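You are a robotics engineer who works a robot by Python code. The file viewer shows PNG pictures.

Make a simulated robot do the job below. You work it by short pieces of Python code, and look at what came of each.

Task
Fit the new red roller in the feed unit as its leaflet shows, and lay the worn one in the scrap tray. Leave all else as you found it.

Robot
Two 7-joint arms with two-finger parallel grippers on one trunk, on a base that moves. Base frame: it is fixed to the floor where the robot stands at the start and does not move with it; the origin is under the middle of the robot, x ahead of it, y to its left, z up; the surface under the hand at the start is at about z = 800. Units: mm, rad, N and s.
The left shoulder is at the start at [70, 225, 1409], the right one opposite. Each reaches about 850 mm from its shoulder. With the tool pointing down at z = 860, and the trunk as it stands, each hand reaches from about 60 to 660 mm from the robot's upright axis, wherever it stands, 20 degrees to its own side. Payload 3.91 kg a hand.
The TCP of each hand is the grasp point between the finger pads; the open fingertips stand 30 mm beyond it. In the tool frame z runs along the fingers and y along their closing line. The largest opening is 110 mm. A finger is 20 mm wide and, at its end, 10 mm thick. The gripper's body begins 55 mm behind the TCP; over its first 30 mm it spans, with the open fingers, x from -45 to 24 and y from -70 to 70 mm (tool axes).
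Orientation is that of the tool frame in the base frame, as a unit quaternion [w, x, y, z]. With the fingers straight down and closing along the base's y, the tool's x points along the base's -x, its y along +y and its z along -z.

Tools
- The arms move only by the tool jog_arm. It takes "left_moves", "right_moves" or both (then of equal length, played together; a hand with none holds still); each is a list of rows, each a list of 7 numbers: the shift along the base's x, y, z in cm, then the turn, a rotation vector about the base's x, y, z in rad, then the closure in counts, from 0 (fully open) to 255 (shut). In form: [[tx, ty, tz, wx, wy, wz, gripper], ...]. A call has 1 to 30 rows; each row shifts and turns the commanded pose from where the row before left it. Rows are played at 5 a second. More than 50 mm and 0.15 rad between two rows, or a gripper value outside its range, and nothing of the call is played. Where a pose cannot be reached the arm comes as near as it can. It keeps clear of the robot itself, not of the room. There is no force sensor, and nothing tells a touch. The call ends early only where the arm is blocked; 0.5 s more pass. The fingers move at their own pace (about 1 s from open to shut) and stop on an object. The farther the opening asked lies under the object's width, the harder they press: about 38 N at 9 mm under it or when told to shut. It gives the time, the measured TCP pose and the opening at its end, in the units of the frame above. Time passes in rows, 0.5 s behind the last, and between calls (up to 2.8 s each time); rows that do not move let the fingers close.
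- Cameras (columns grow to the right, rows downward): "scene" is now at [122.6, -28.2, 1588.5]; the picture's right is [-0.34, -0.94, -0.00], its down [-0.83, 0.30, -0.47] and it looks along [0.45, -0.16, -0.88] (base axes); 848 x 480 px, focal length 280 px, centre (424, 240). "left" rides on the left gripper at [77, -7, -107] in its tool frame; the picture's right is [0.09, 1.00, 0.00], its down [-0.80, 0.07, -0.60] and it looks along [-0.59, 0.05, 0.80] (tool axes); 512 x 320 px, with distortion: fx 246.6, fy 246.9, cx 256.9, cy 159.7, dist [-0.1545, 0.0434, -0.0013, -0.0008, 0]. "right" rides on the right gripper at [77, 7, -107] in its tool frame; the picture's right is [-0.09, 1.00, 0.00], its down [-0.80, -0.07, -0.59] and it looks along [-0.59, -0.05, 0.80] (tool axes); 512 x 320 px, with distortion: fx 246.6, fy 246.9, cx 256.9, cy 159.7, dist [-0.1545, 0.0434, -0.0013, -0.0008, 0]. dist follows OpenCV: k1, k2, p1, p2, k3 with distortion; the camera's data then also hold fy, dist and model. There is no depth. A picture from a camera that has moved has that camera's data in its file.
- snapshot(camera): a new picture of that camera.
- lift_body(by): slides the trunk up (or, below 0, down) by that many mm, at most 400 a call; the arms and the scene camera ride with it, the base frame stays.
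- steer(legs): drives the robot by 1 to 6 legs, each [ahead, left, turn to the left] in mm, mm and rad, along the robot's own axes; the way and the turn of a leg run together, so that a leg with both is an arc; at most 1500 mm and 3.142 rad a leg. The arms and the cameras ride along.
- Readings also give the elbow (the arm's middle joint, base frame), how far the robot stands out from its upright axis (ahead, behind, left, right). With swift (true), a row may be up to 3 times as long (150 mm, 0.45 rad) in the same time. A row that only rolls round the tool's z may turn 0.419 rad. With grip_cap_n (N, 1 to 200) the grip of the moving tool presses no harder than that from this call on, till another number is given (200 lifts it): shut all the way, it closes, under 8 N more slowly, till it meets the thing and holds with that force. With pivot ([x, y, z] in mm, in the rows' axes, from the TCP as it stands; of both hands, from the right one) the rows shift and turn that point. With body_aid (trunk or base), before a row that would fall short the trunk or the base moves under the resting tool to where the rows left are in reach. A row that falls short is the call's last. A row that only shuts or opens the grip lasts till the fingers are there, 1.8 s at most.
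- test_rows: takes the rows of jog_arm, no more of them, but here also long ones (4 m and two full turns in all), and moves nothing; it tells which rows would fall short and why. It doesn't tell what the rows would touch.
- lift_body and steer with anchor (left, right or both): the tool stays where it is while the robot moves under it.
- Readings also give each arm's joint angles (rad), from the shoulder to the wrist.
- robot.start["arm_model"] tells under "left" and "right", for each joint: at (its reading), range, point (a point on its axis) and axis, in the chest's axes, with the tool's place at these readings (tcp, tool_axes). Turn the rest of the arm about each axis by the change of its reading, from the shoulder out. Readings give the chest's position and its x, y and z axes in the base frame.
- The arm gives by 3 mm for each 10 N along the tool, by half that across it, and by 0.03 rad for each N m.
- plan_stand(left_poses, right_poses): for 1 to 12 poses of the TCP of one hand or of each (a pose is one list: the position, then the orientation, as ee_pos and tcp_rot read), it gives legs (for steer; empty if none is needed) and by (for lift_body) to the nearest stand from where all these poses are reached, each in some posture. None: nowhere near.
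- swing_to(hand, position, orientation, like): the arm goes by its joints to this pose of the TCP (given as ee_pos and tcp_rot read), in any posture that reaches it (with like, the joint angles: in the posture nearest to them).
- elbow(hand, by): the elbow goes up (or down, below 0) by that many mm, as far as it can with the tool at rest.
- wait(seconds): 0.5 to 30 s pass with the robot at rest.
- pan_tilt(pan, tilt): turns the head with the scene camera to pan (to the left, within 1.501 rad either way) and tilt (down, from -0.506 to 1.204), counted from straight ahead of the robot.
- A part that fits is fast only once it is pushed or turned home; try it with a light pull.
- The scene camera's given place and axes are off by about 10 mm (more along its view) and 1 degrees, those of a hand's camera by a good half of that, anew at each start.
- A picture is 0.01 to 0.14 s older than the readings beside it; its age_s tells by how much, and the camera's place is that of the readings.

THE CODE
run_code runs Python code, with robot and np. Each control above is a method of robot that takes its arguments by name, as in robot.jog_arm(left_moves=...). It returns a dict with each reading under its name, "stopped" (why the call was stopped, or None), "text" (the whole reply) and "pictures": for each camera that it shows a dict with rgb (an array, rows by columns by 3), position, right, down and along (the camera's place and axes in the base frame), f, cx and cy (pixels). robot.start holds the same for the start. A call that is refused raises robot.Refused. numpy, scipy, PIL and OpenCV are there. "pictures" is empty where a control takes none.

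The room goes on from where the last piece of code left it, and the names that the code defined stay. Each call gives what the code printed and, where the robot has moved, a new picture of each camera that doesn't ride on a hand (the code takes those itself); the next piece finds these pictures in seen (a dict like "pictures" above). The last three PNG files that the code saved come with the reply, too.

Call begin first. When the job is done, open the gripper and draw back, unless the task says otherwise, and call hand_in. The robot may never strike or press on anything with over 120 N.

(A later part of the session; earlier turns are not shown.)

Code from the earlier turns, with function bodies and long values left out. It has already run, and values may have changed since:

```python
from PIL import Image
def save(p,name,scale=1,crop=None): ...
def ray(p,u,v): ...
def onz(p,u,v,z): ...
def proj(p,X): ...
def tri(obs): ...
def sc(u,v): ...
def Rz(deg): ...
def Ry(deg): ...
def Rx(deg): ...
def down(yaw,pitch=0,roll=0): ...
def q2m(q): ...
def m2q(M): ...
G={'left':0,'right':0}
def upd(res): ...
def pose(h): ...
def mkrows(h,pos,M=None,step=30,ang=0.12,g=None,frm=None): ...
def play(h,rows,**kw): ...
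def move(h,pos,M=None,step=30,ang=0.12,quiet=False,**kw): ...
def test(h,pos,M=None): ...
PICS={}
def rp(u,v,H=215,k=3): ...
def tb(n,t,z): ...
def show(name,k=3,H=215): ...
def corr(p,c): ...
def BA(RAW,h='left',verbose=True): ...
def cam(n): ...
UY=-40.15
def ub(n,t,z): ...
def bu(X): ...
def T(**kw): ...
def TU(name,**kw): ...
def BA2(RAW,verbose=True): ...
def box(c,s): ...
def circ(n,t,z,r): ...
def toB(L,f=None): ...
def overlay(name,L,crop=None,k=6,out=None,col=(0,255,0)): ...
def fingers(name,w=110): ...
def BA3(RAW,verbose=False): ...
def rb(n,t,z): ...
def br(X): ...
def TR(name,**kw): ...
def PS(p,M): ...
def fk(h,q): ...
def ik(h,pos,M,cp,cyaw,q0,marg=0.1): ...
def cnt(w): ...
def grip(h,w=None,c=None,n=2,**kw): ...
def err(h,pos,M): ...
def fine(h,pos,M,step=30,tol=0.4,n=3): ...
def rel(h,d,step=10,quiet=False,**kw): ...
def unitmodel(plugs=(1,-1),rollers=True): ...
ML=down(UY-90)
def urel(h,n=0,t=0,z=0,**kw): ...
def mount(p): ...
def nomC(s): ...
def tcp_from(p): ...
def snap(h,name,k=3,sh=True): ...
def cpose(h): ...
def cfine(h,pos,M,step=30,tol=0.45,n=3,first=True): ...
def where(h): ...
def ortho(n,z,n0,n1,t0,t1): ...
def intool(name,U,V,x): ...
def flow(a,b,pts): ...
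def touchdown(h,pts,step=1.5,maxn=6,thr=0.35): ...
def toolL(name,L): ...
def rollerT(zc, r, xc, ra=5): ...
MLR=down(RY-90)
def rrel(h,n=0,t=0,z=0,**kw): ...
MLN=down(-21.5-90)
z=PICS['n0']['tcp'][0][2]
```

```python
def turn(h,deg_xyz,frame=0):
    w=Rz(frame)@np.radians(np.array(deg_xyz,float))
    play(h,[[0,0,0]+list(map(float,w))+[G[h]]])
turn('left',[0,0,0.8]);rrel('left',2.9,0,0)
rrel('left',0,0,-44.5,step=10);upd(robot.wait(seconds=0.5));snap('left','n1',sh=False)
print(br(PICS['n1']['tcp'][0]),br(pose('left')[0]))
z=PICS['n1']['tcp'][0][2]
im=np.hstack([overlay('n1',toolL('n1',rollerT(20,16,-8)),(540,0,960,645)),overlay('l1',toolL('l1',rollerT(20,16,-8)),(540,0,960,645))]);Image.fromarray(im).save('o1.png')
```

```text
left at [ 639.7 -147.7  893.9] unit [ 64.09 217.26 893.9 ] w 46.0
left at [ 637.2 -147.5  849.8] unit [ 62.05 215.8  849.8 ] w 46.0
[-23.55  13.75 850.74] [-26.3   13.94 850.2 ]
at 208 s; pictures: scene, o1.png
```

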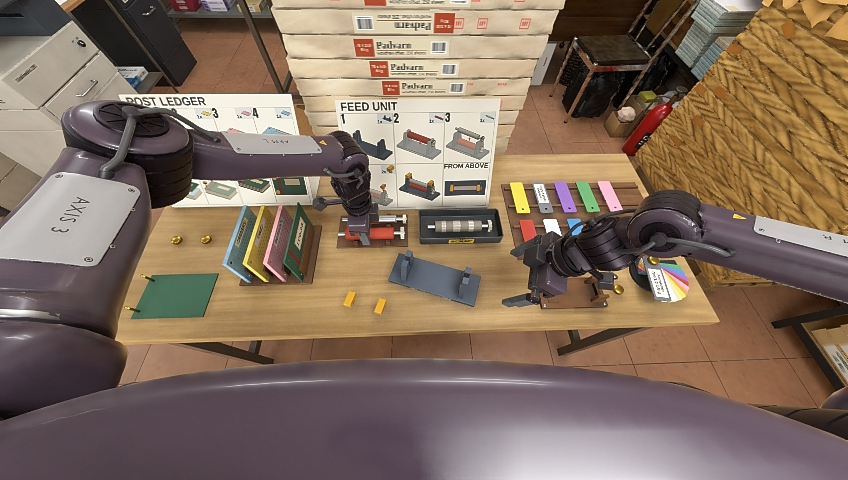

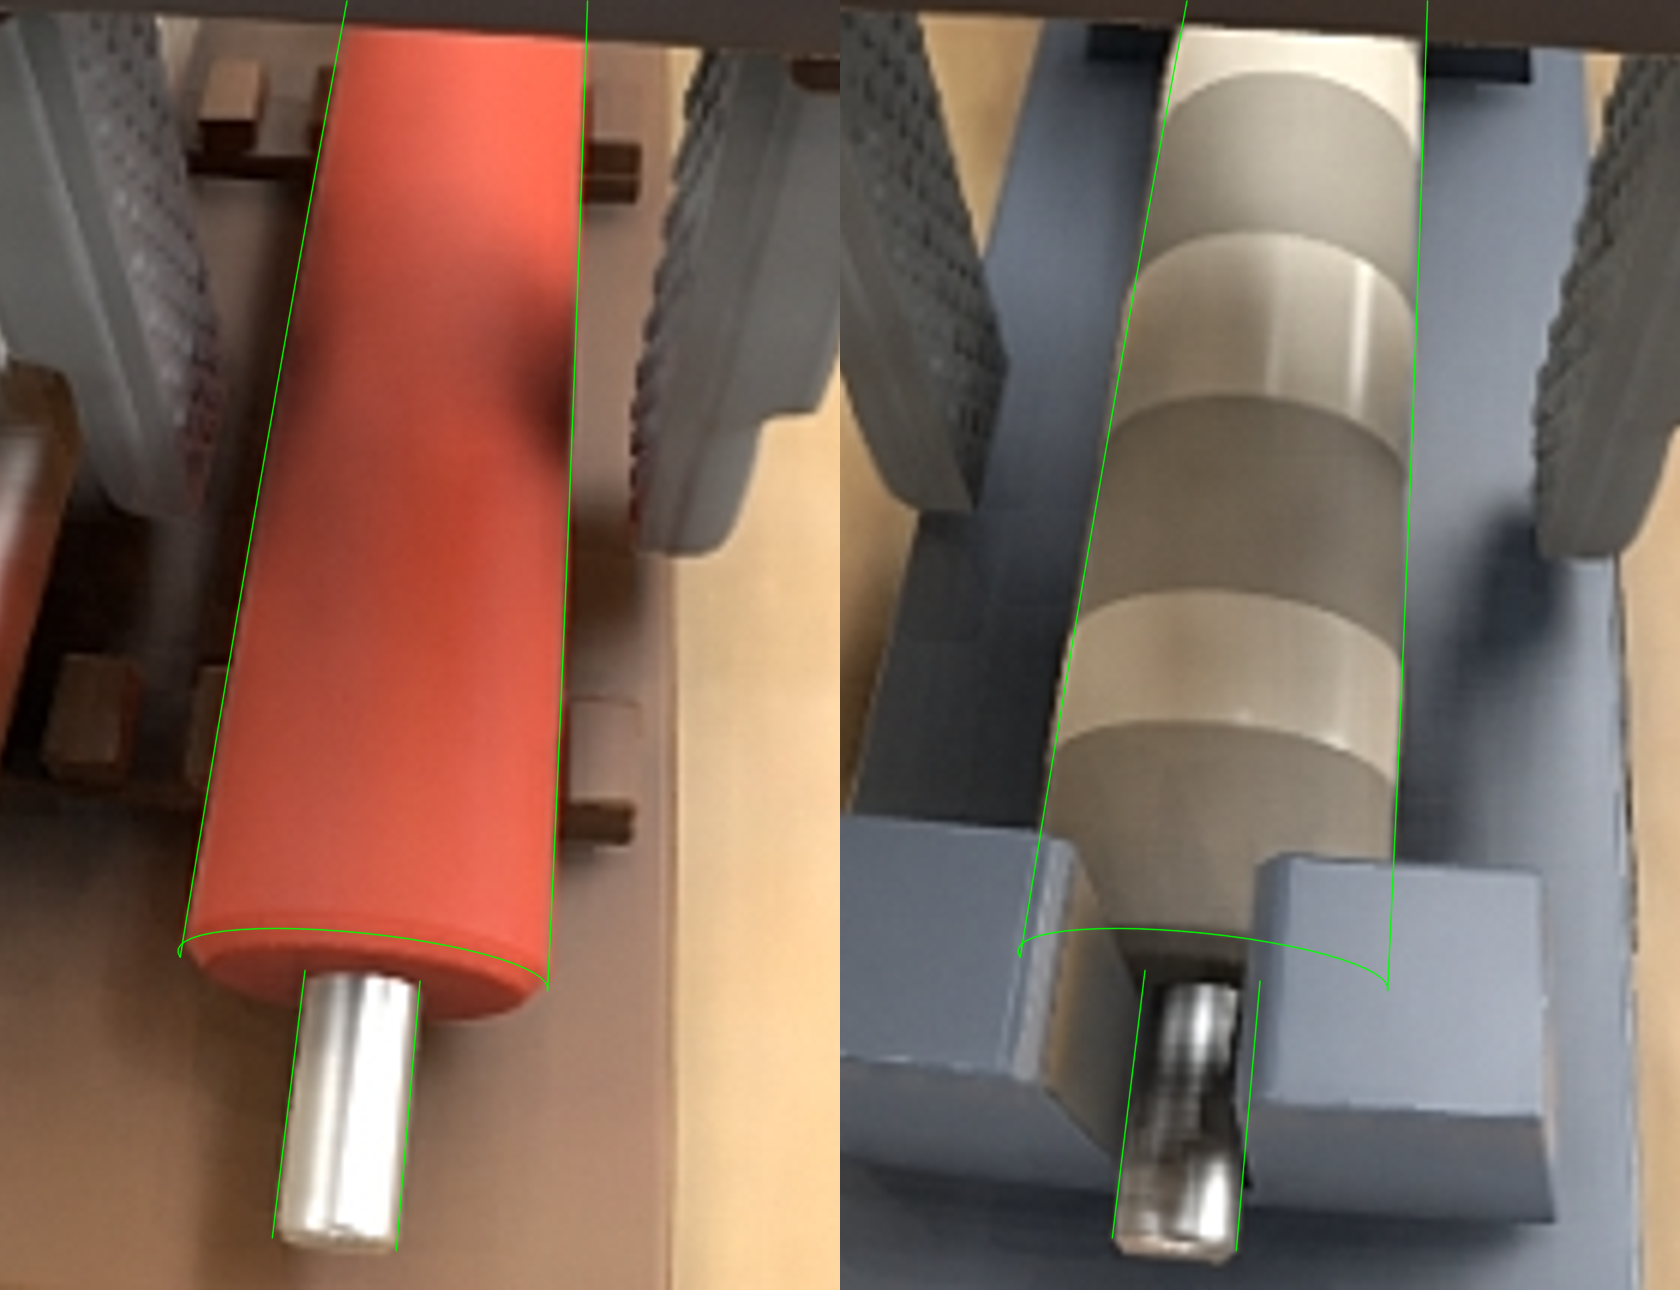

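```python
grip('left',c=255,n=6)
rel('left',[0,0,20],step=5);upd(robot.wait(seconds=0.5));snap('left','n2')
rel('left',[0,0,90],step=20)
move('left',ub(0.3,8,960),ML,step=25)
cfine('left',ub(0.3,8,930),ML,step=10,tol=0.9,n=2)
upd(robot.wait(seconds=0.5));snap('left','n3');snap('right','n3r')
```

```text
left width 31.0 at [ 637.6 -147.3  849.7]
left at [ 638.1 -148.8  870.8] unit [ 63.58 215.39 870.8 ] w 31.0
left at [ 638.9 -147.3  960.1] unit [ 63.22 217.05 960.1 ] w 31.0
left at [ 456.  -266.8  958.9] err [-0.01 -0.29 -1.1 ] rot err deg [0.  0.  0.2] w 31.0
left cam-pose unit [ -0.05   8.62 930.11] err [0.13 0.7  0.11] rot [-0.17 -0.1  -0.18] w 31.0 it 2
at 217 s; pictures: scene, n2.png, n3.png, n3r.png
```

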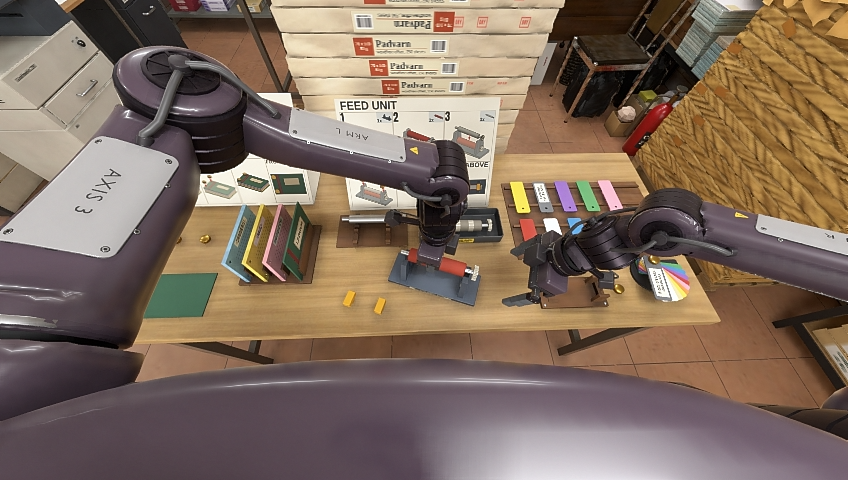

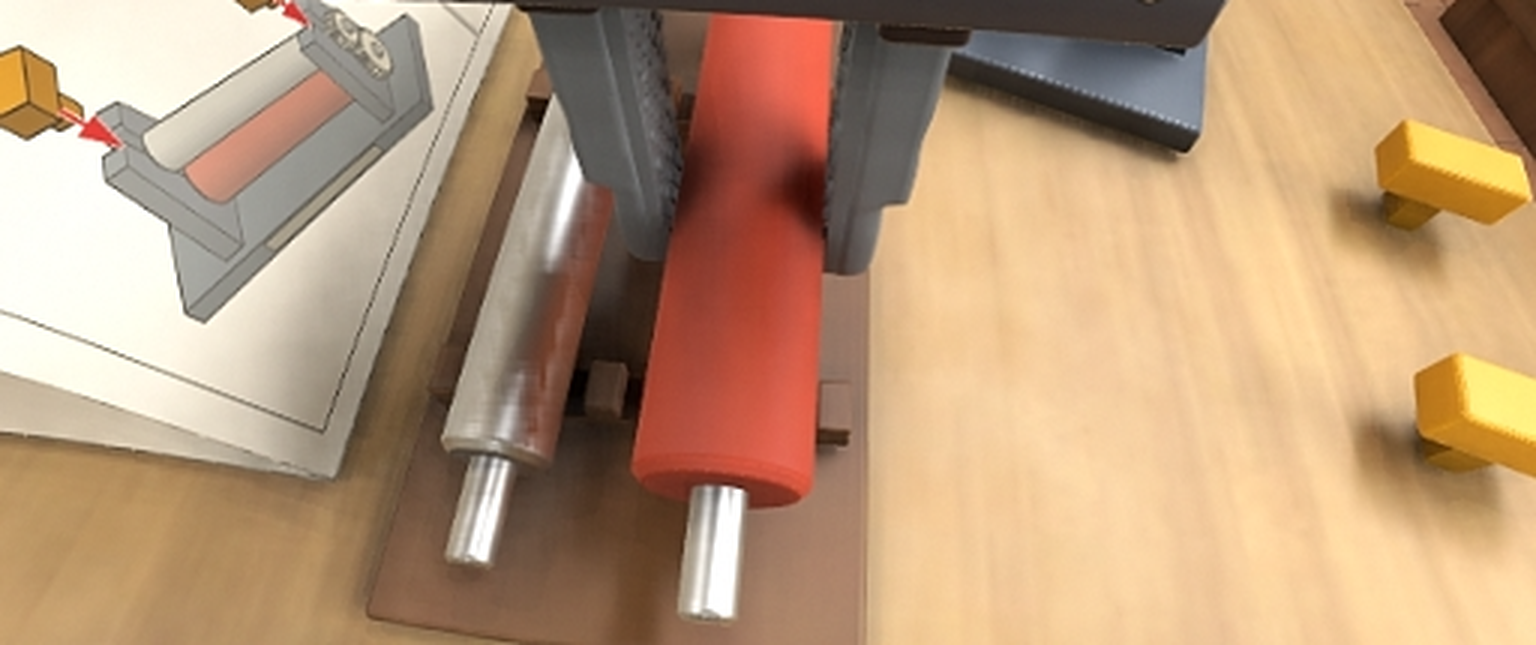

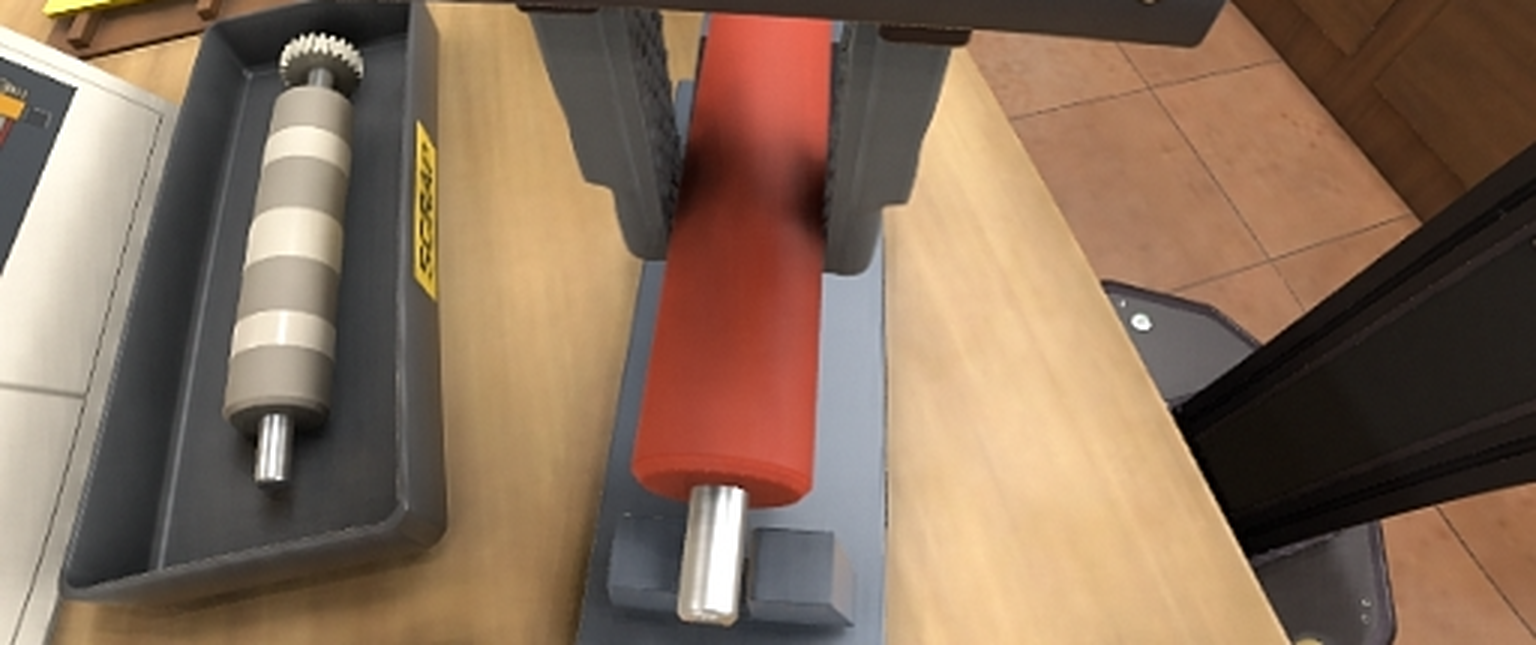

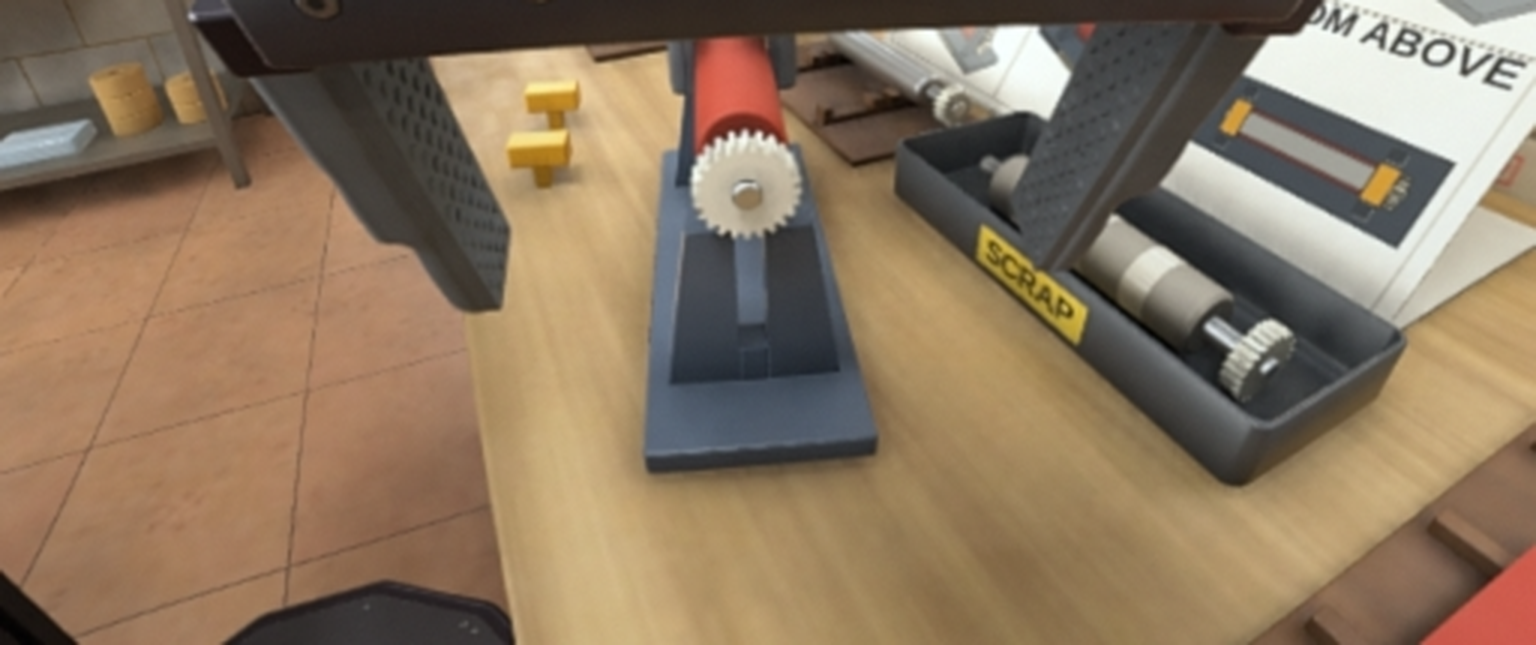

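```python
def uz(name,U,V,z): return bu(onz(cam(name),*rp(U,V),z))
def ut(name,U,V,t):
    o,d=ray(cam(name),*rp(U,V));o=bu(o);d=Rz(-UY)@d;return o+d*(t-o[1])/d[1]
def zoom(name,crop,k=12,out=None,grid=True):
    im=np.array(Image.fromarray(PICS[name]['rgb'][:215]).rotate(180).resize((512*k,215*k),Image.BICUBIC))
    a=[int(c*k/3) for c in crop];im=np.ascontiguousarray(im[a[1]:a[3],a[0]:a[2]])
    if out: Image.fromarray(im).save(out)
    return im
z=PICS['n3']['tcp'][0][2]-20.5
print('post',[uz('n3',*p,886) for p in [(621,515),(833,531),(608,588),(835,604)]])
print('axle',[uz('n3',*p,z) for p in [(690,487),(748,490),(677,617),(738,621)]])
print('gear axle',ut('n3r',748,196,-98),'slot top',ut('n3r',750,232,-81.5),'slot bottom',ut('n3r',755,347,-81.5))
print('ref: j4r',ut('j4r',755,234,-96),ut('j4r',753,232,-81.5),'l1r',ut('l1r',762,365,-98))
print('ref l1 post',[uz('l1',480+p[0]/2,p[1]/2,886) for p in [(78,813),(822,873),(25,1045),(820,1117)]],'axle',[uz('l1',480+p[0]/2,p[1]/2,838) for p in [(440,983),(395,1245),(517,1252)]])
zoom('n3',(590,440,880,645),out='o1.png');zoom('n3r',(650,110,860,390),out='o2.png')
```

```text
post [array([ 21.46,  67.82, 886.  ]), array([-21.13,  67.27, 886.  ]), array([ 21.74,  81.72, 886.  ]), array([-22.  ,  80.76, 886.  ])]
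axle [array([  5.6 ,  65.61, 909.58]), array([ -4.48,  65.25, 909.58]), array([  5.17,  86.48, 909.58]), array([ -4.69,  86.19, 909.58])]
gear axle [ -0.33 -98.   908.74] slot top [  0.59 -81.5  884.21] slot bottom [  0.85 -81.5  831.56]
ref: j4r [  1.07 -96.   891.56] [  1.13 -81.5  882.48] l1r [  1.45 -98.   836.94]
ref l1 post [array([ 22.59,  66.01, 886.  ]), array([-21.02,  65.76, 886.  ]), array([ 22.46,  79.26, 886.  ]), array([-20.86,  79.  , 886.  ])] axle [array([  4.64,  64.11, 838.  ]), array([  5.86,  85.12, 838.  ]), array([ -3.92,  84.76, 838.  ])]
at 217 s; pictures: o1.png, o2.png
```

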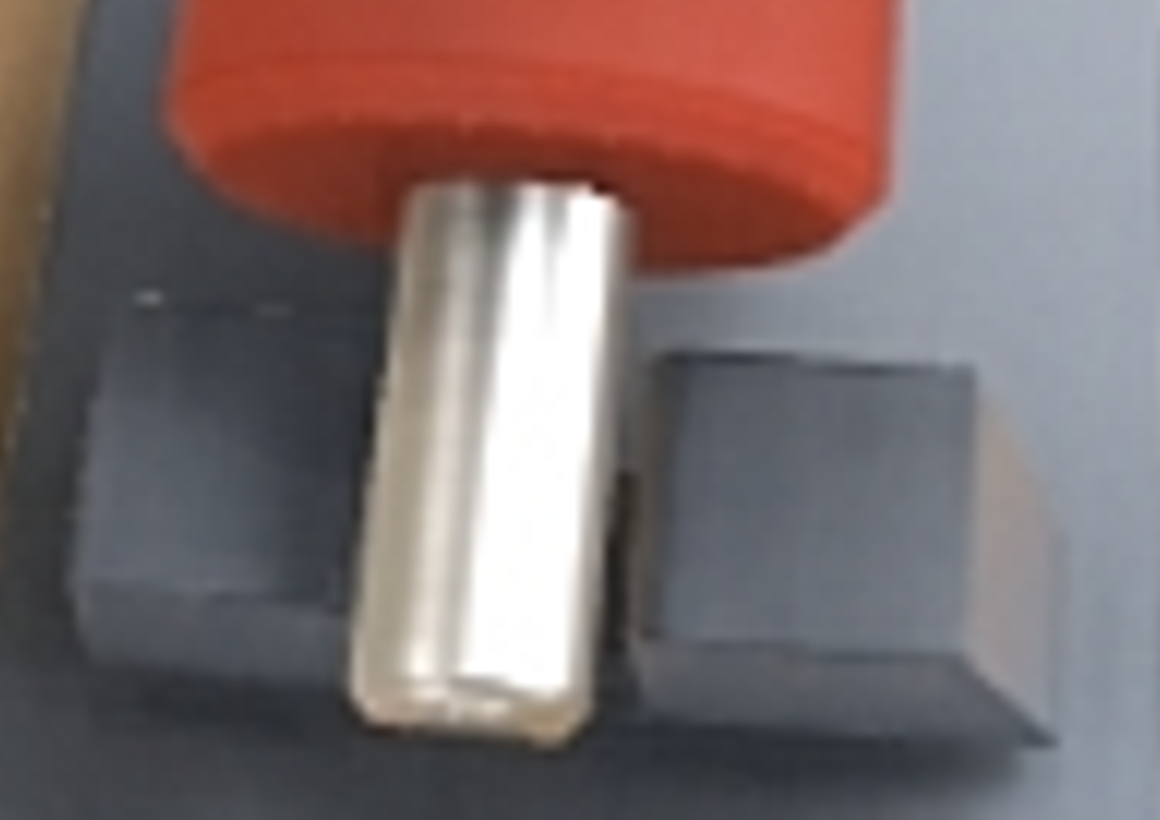

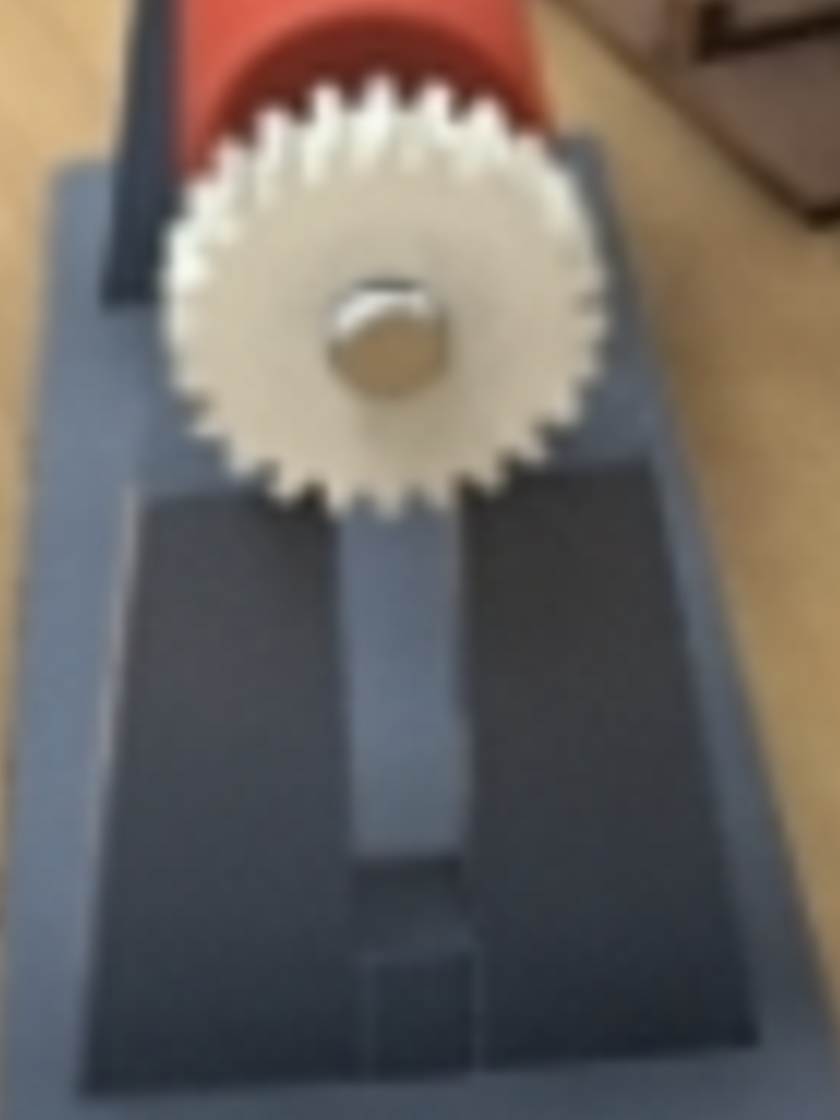

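```python
turn('left',[0,0,0.35]);urel('left',0.3,-0.6,-15,step=4)
upd(robot.wait(seconds=0.5));where('left');snap('left','n4',sh=False);snap('right','n4r',sh=False)
zoom('n4',(560,440,880,645),out='o1.png');zoom('n4r',(650,110,860,390),out='o2.png')
```

```text
left at [ 454.5 -266.5  914.1] unit [ -0.86   7.04 914.1 ] w 31.0
left cam-pose [ 456.15 -267.02  914.24] unit [  0.73   7.7  914.24] tilt(unit axes) [ 0.13 -0.11  0.17] w 31.0
at 219 s; pictures: scene, o1.png, o2.png
```

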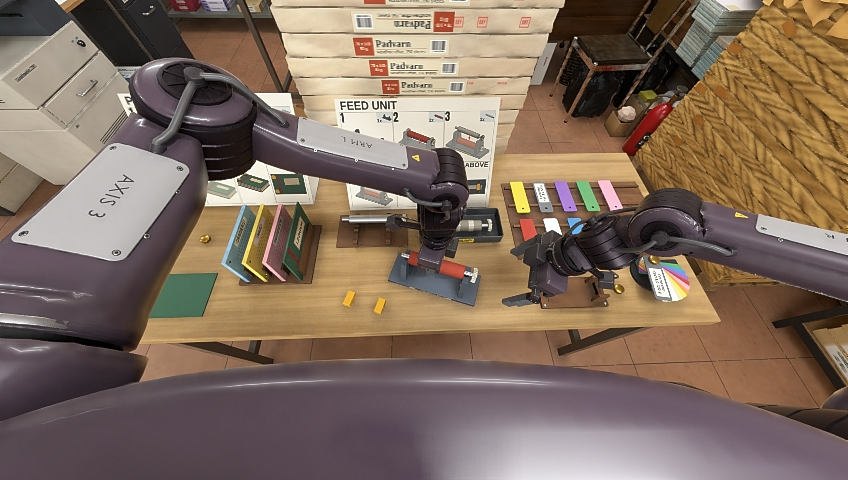

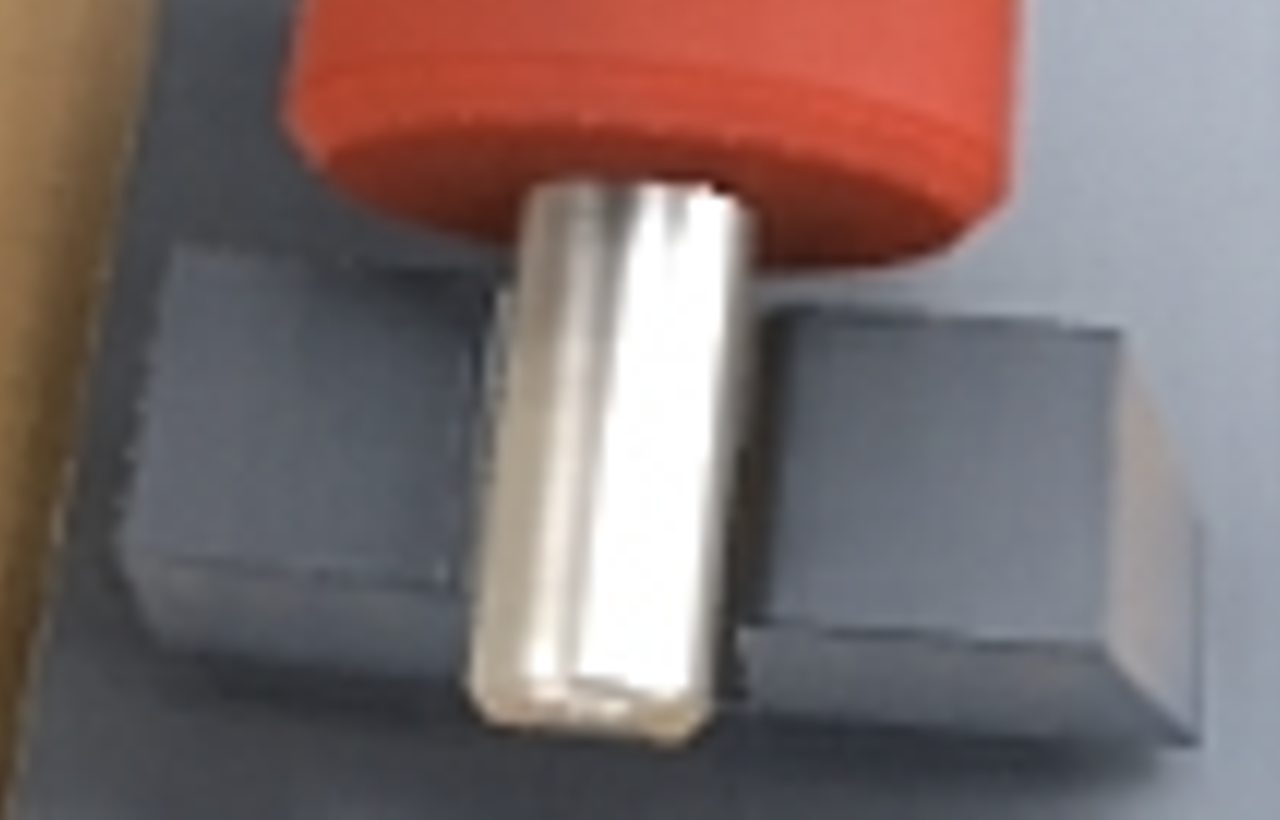

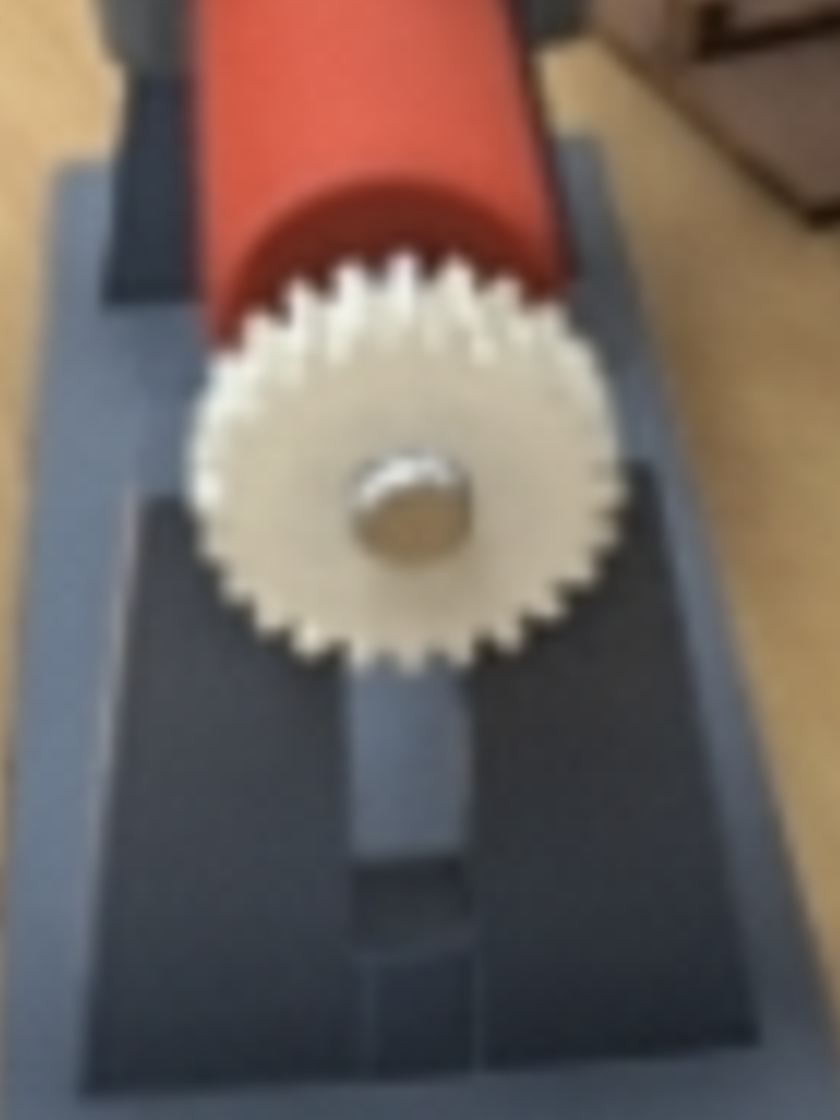

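```python
print('gear axle',ut('n4r',650+412/4,110+520/4,-98))
urel('left',0,0,-13,step=2)
upd(robot.wait(seconds=0.5));where('left');snap('left','n5');snap('right','n5r')
print(flow('n4r','n5r',[(648,465),(875,448),(550,150)]).ravel())
```

```text
gear axle [  0.74 -98.   892.4 ]
left at [ 453.9 -267.2  901.2] unit [ -0.87   6.11 901.2 ] w 31.0
left cam-pose [ 456.07 -266.49  902.25] unit [  0.33   8.06 902.25] tilt(unit axes) [ 0.04 -0.05  0.19] w 31.0
[ 0.13  0.05 -0.15  0.14  0.08  0.08]
at 222 s; pictures: scene, n5.png, n5r.png
```

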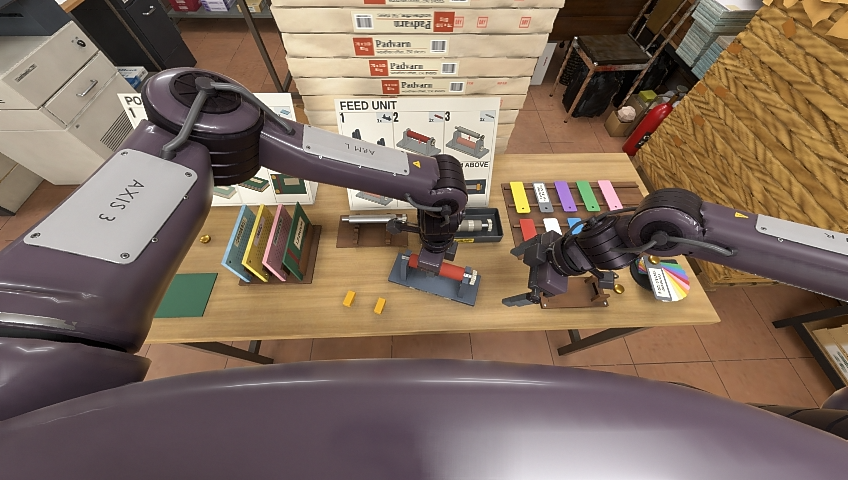

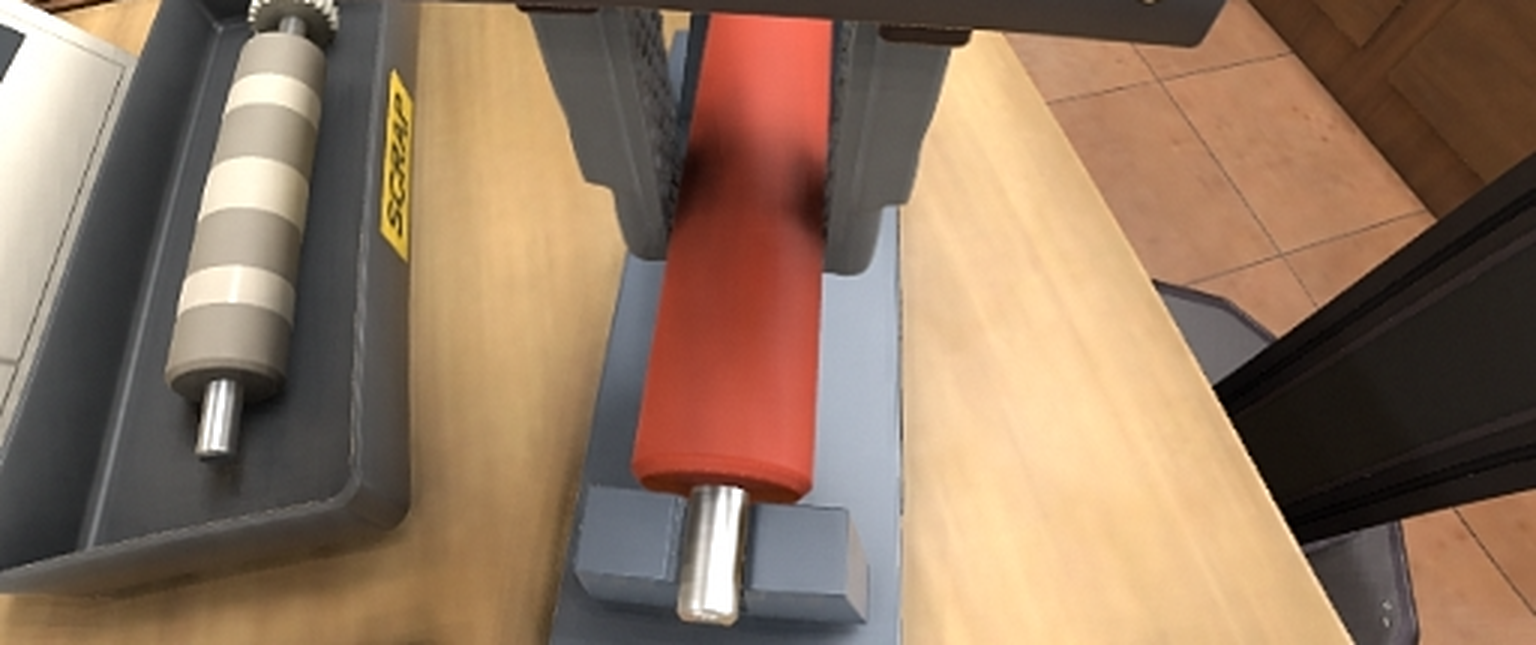

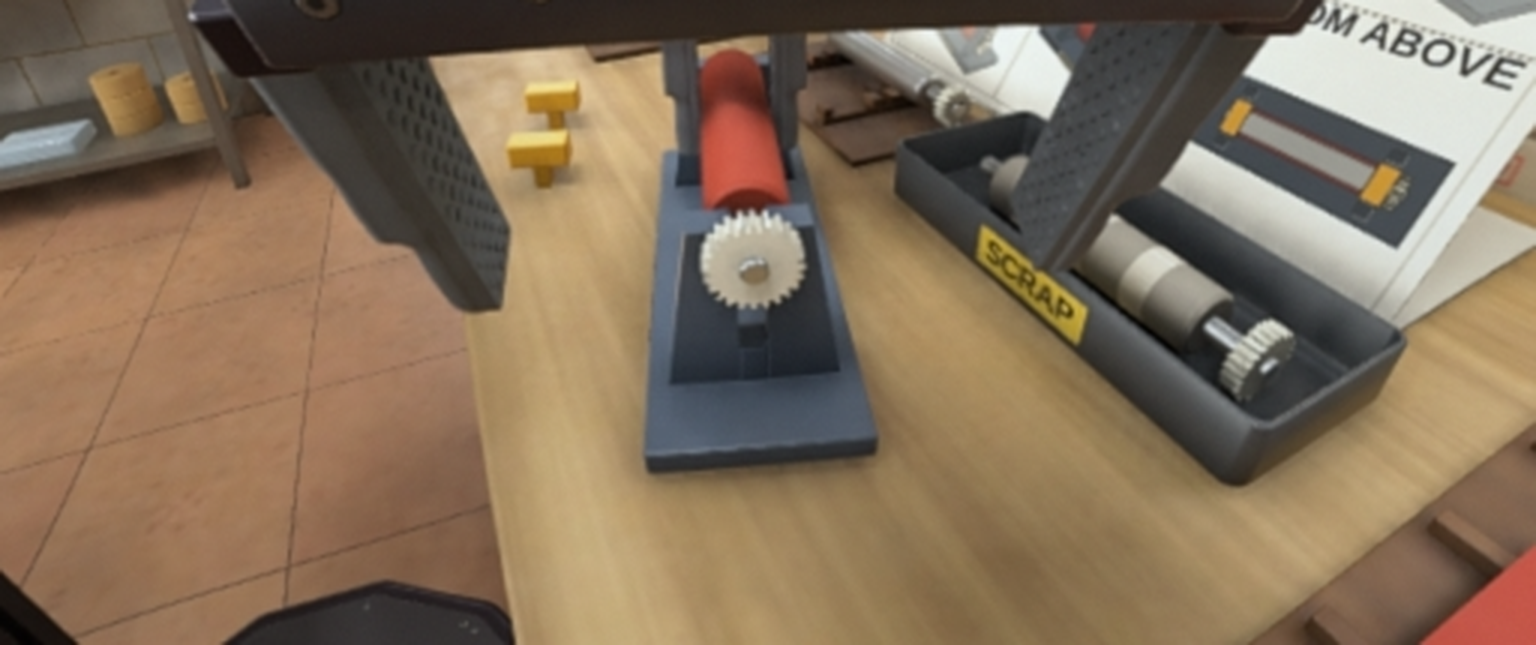

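```python
for i in range(2):
    urel('left',0,0,-19,step=3);upd(robot.wait(seconds=0.5));where('left')
snap('left','n6');snap('right','n6r')
print(flow('n4r','n6r',[(648,465),(875,448),(550,150)]).ravel())
```

```text
left at [ 454.  -266.7  883.1] unit [ -1.12   6.56 883.1 ] w 31.0
left cam-pose [ 454.46 -267.78  883.13] unit [ -0.07   6.04 883.13] tilt(unit axes) [-0.02 -0.06  0.32] w 31.0
left at [ 453.7 -266.7  864.1] unit [ -1.35   6.37 864.1 ] w 31.0
left cam-pose [ 454.39 -266.49  863.86] unit [ -0.95   6.98 863.86] tilt(unit axes) [ 0.11 -0.13  0.19] w 31.0
[-0.1   0.08 -0.01 -0.14  0.05 -0.04]
at 226 s; pictures: scene, n6.png, n6r.png
```

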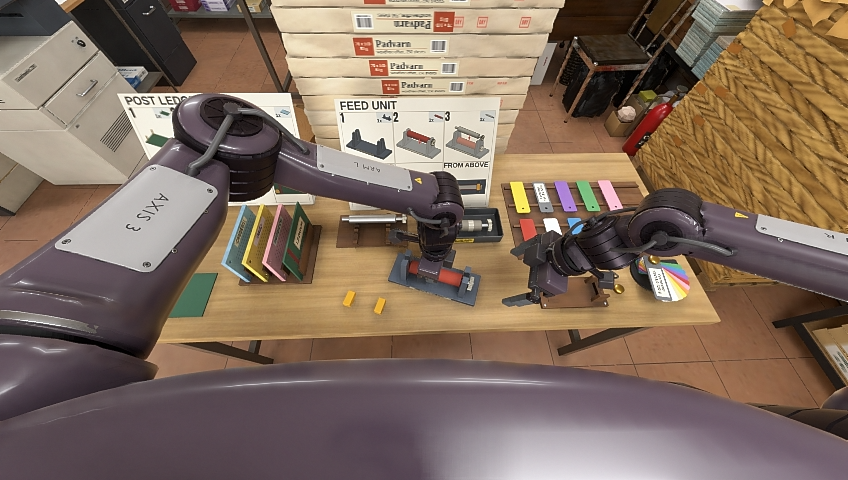

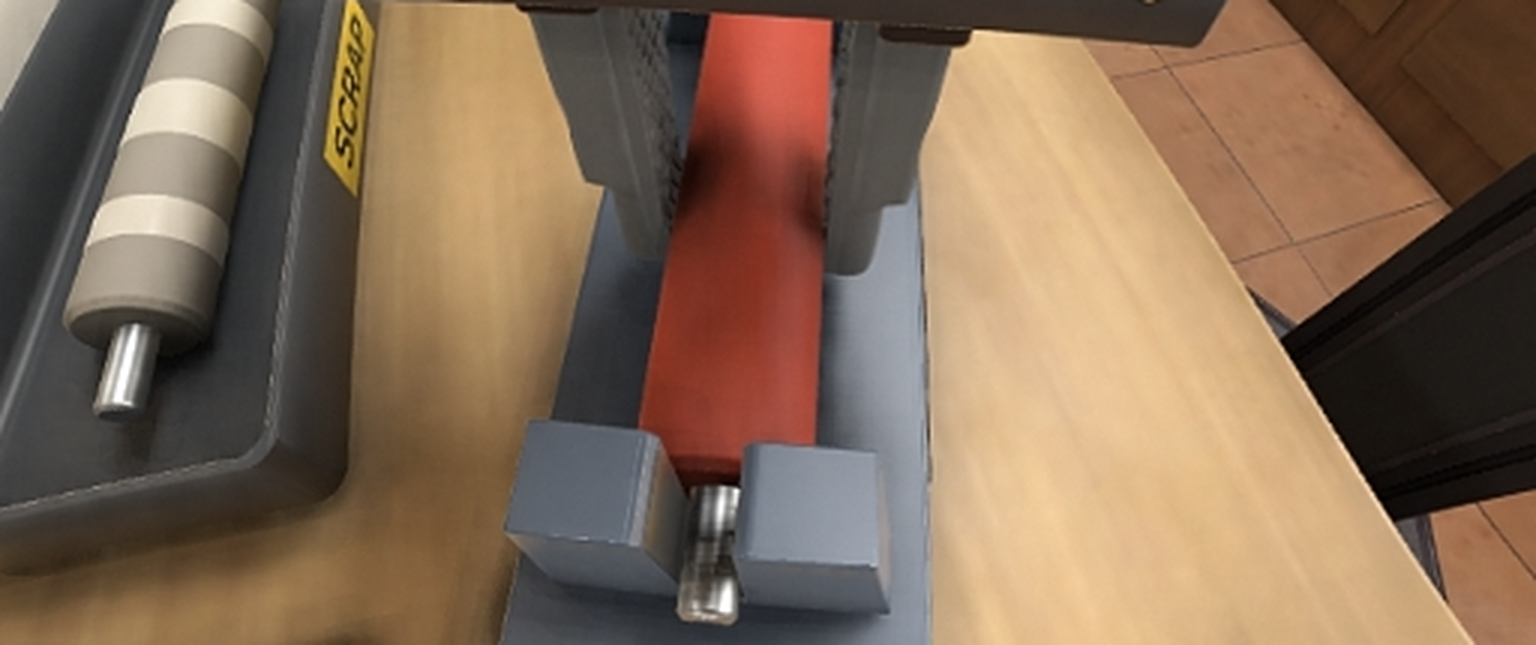

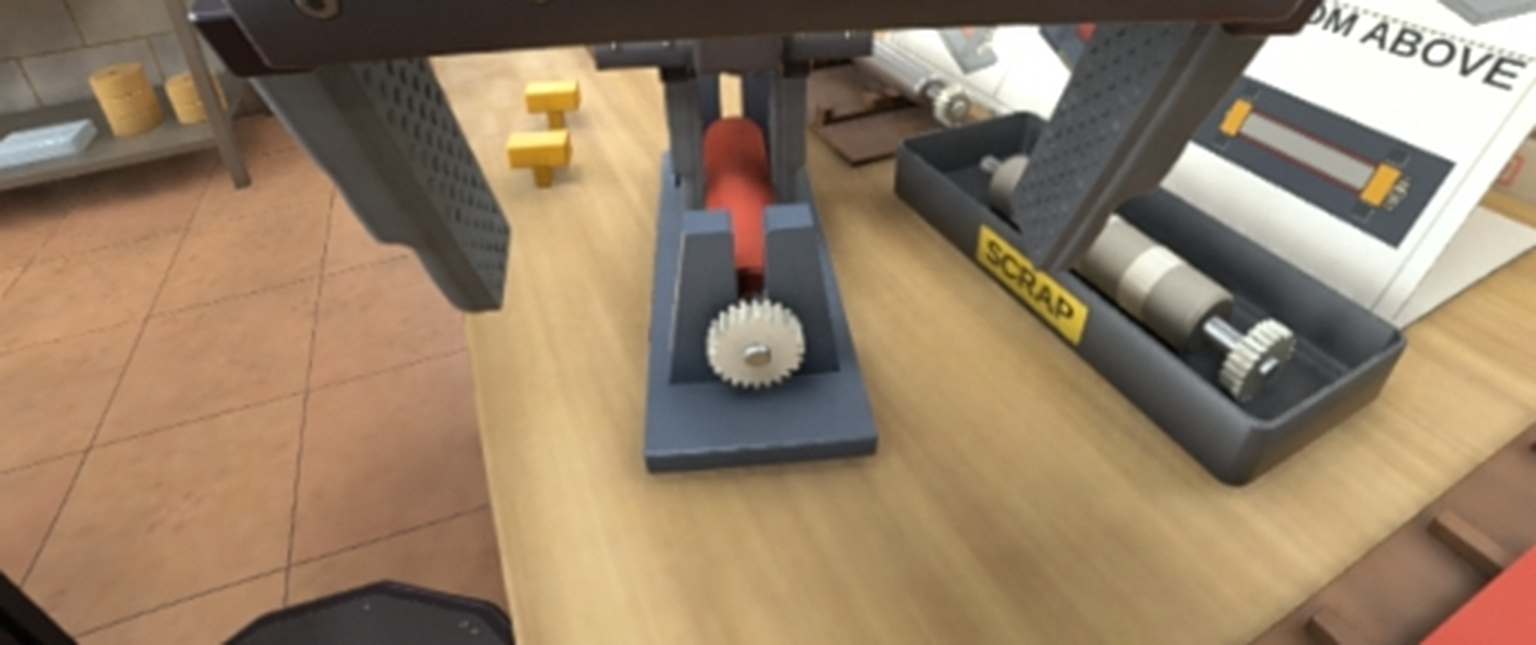

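```python
print(touchdown('left',[(532,424),(880,455),(115,405),(345,150),(140,100)],step=1.5,maxn=7,thr=0.45))
snap('right','n7r');snap('left','n7')
print('gear axle now',ut('n7r',758,366,-98))
```

```text
862.6 862.3 [-1.   -4.21  1.86 -4.58 -4.33 -2.3  -2.17 -3.47 -2.78 -3.4 ] 4.53
860.6 859.9 [-1.24 -4.32  0.93 -4.23 -3.94 -2.27 -2.35 -3.31 -2.89 -4.1 ] 4.49
859.1 859.1 [-2.85 -1.31  3.17 -1.53 -6.59 -1.12 -3.24 -2.29 -4.79 -2.75] 4.57
858.6 858.0 [-0.18 -3.95  0.9  -4.09 -4.11 -2.02 -1.58 -1.99 -2.3  -2.06] 3.67
858.4 857.9 [-0.33 -1.87 -0.54 -2.28 -0.87 -0.38 -0.08 -0.45  0.04 -0.8 ] 1.29
True
gear axle now [  1.12 -98.   838.02]
at 231 s; pictures: scene, n7r.png, n7.png
```

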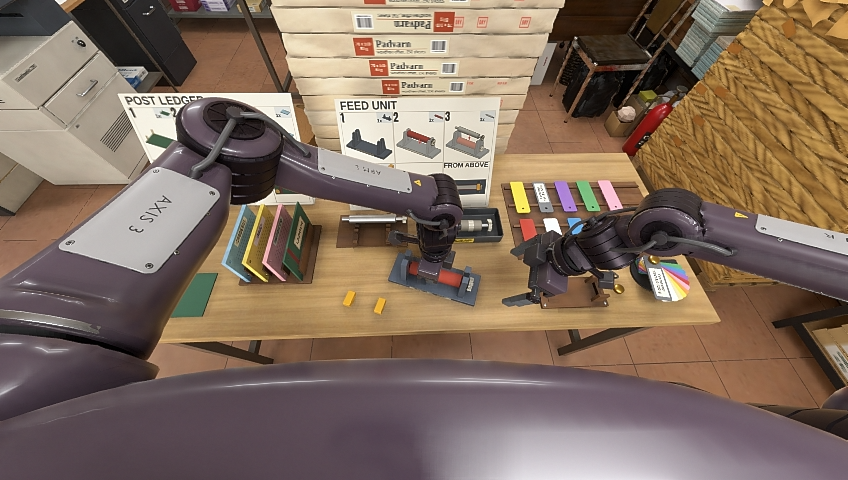

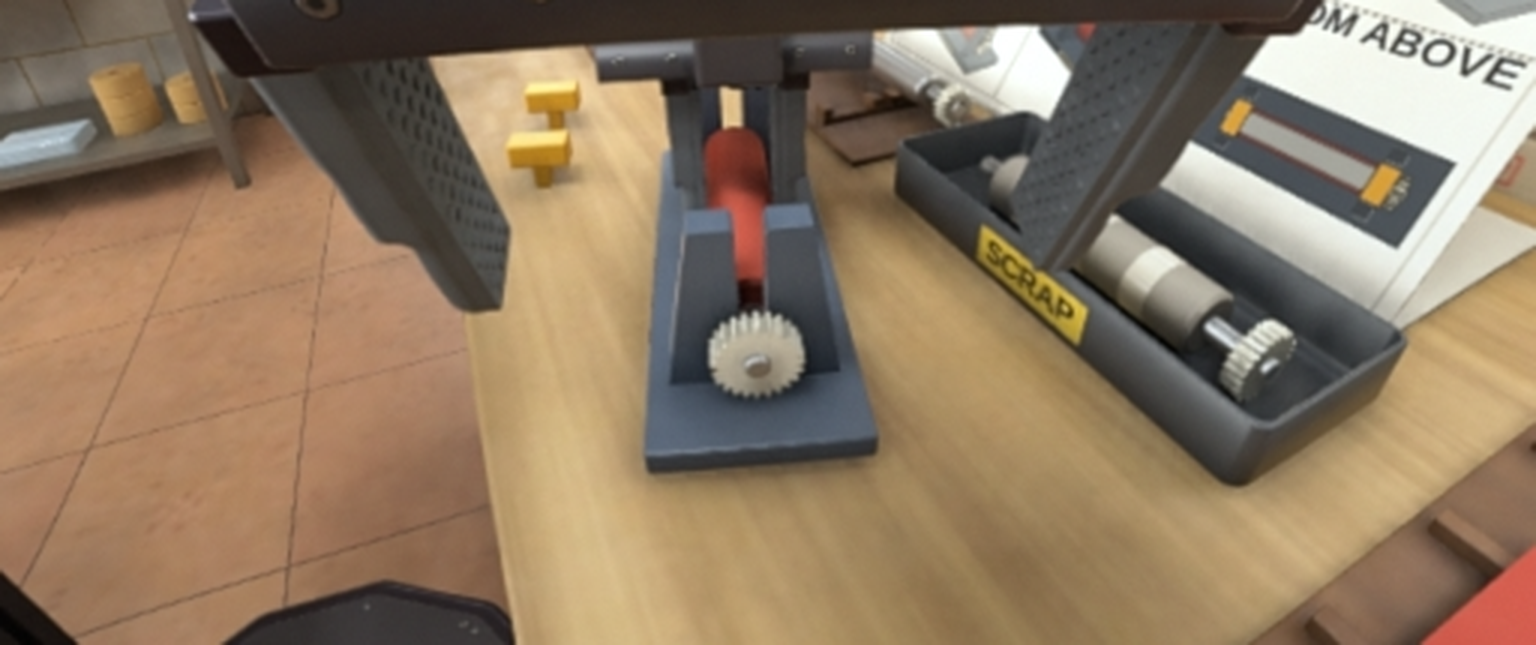

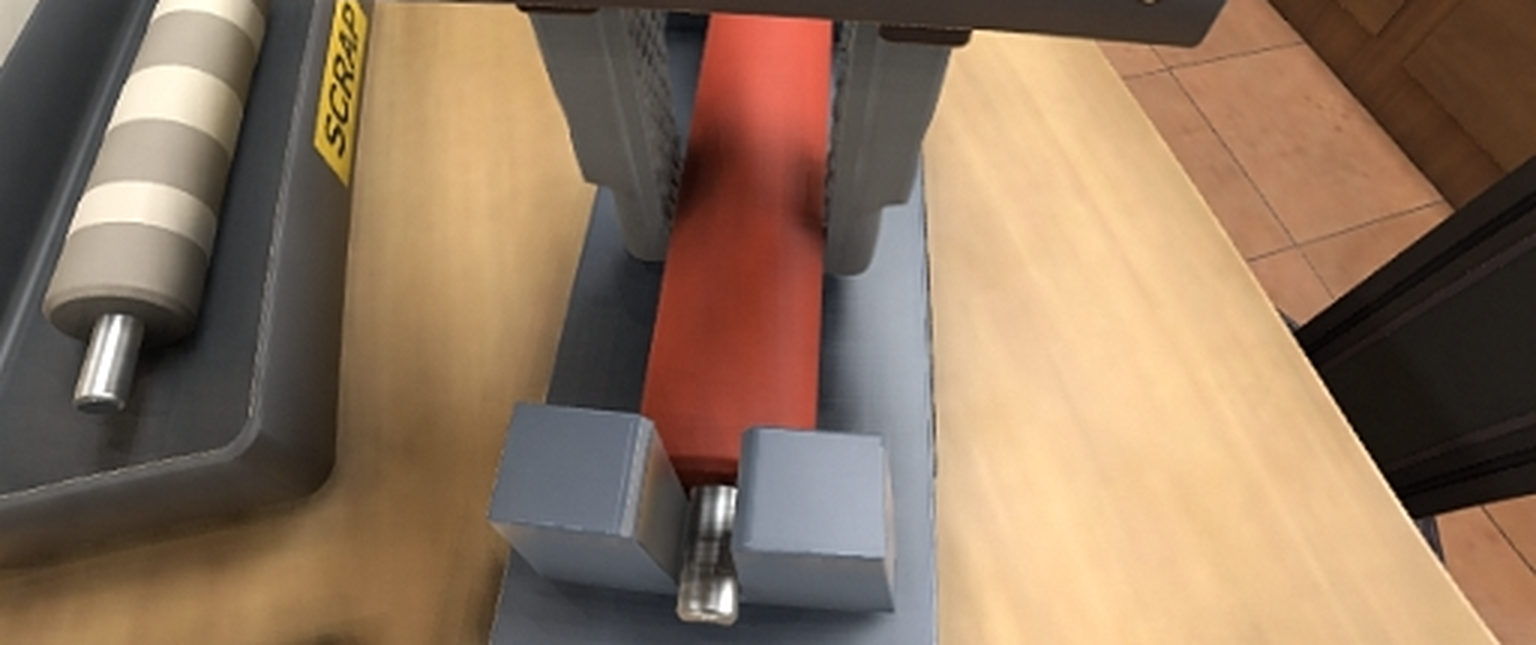

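```python
rel('left',[0,0,0.8]);grip('left',w=37,n=4);grip('left',w=50,n=3)
rel('left',[0,0,45],step=10);upd(robot.wait(seconds=0.5));snap('left','p0');
rel('left',[0,0,55],step=25)
G['left']=cnt(42)
move('left',rb(26.5,8,950),MLR,step=25)
cfine('left',rb(26.5,8,885),MLR,step=20,tol=0.9,n=2)
upd(robot.wait(seconds=0.5));snap('left','p1',sh=False)
z=PICS['p1']['tcp'][0][2]
overlay('p1',toolL('p1',rollerT(z-825,12,-8)),(520,0,980,645),out='o1.png')
```

```text
left at [ 454.4 -266.8  857.8] unit [ -0.75   6.74 857.8 ] w 31.0
left width 36.7 at [ 455.4 -267.   856.3]
left width 49.9 at [ 454.1 -266.7  856.1]
left at [ 454.  -267.4  901. ] unit [ -0.67   6.03 901.  ] w 49.9
left at [ 454.2 -266.8  956.8] unit [ -0.9    6.61 956.8 ] w 49.9
left at [ 686.7 -172.9  949.1] err [ 1.92 -0.67 -0.9 ] rot err deg [ 0.03  0.16 -0.15] w 41.7
left cam-pose unit [113.55 226.77 883.27] err [-1.14 -0.09 -1.73] rot [ 0.11 -0.25 -0.09] w 41.7 it 2
at 242 s; pictures: scene, p0.png, o1.png
```

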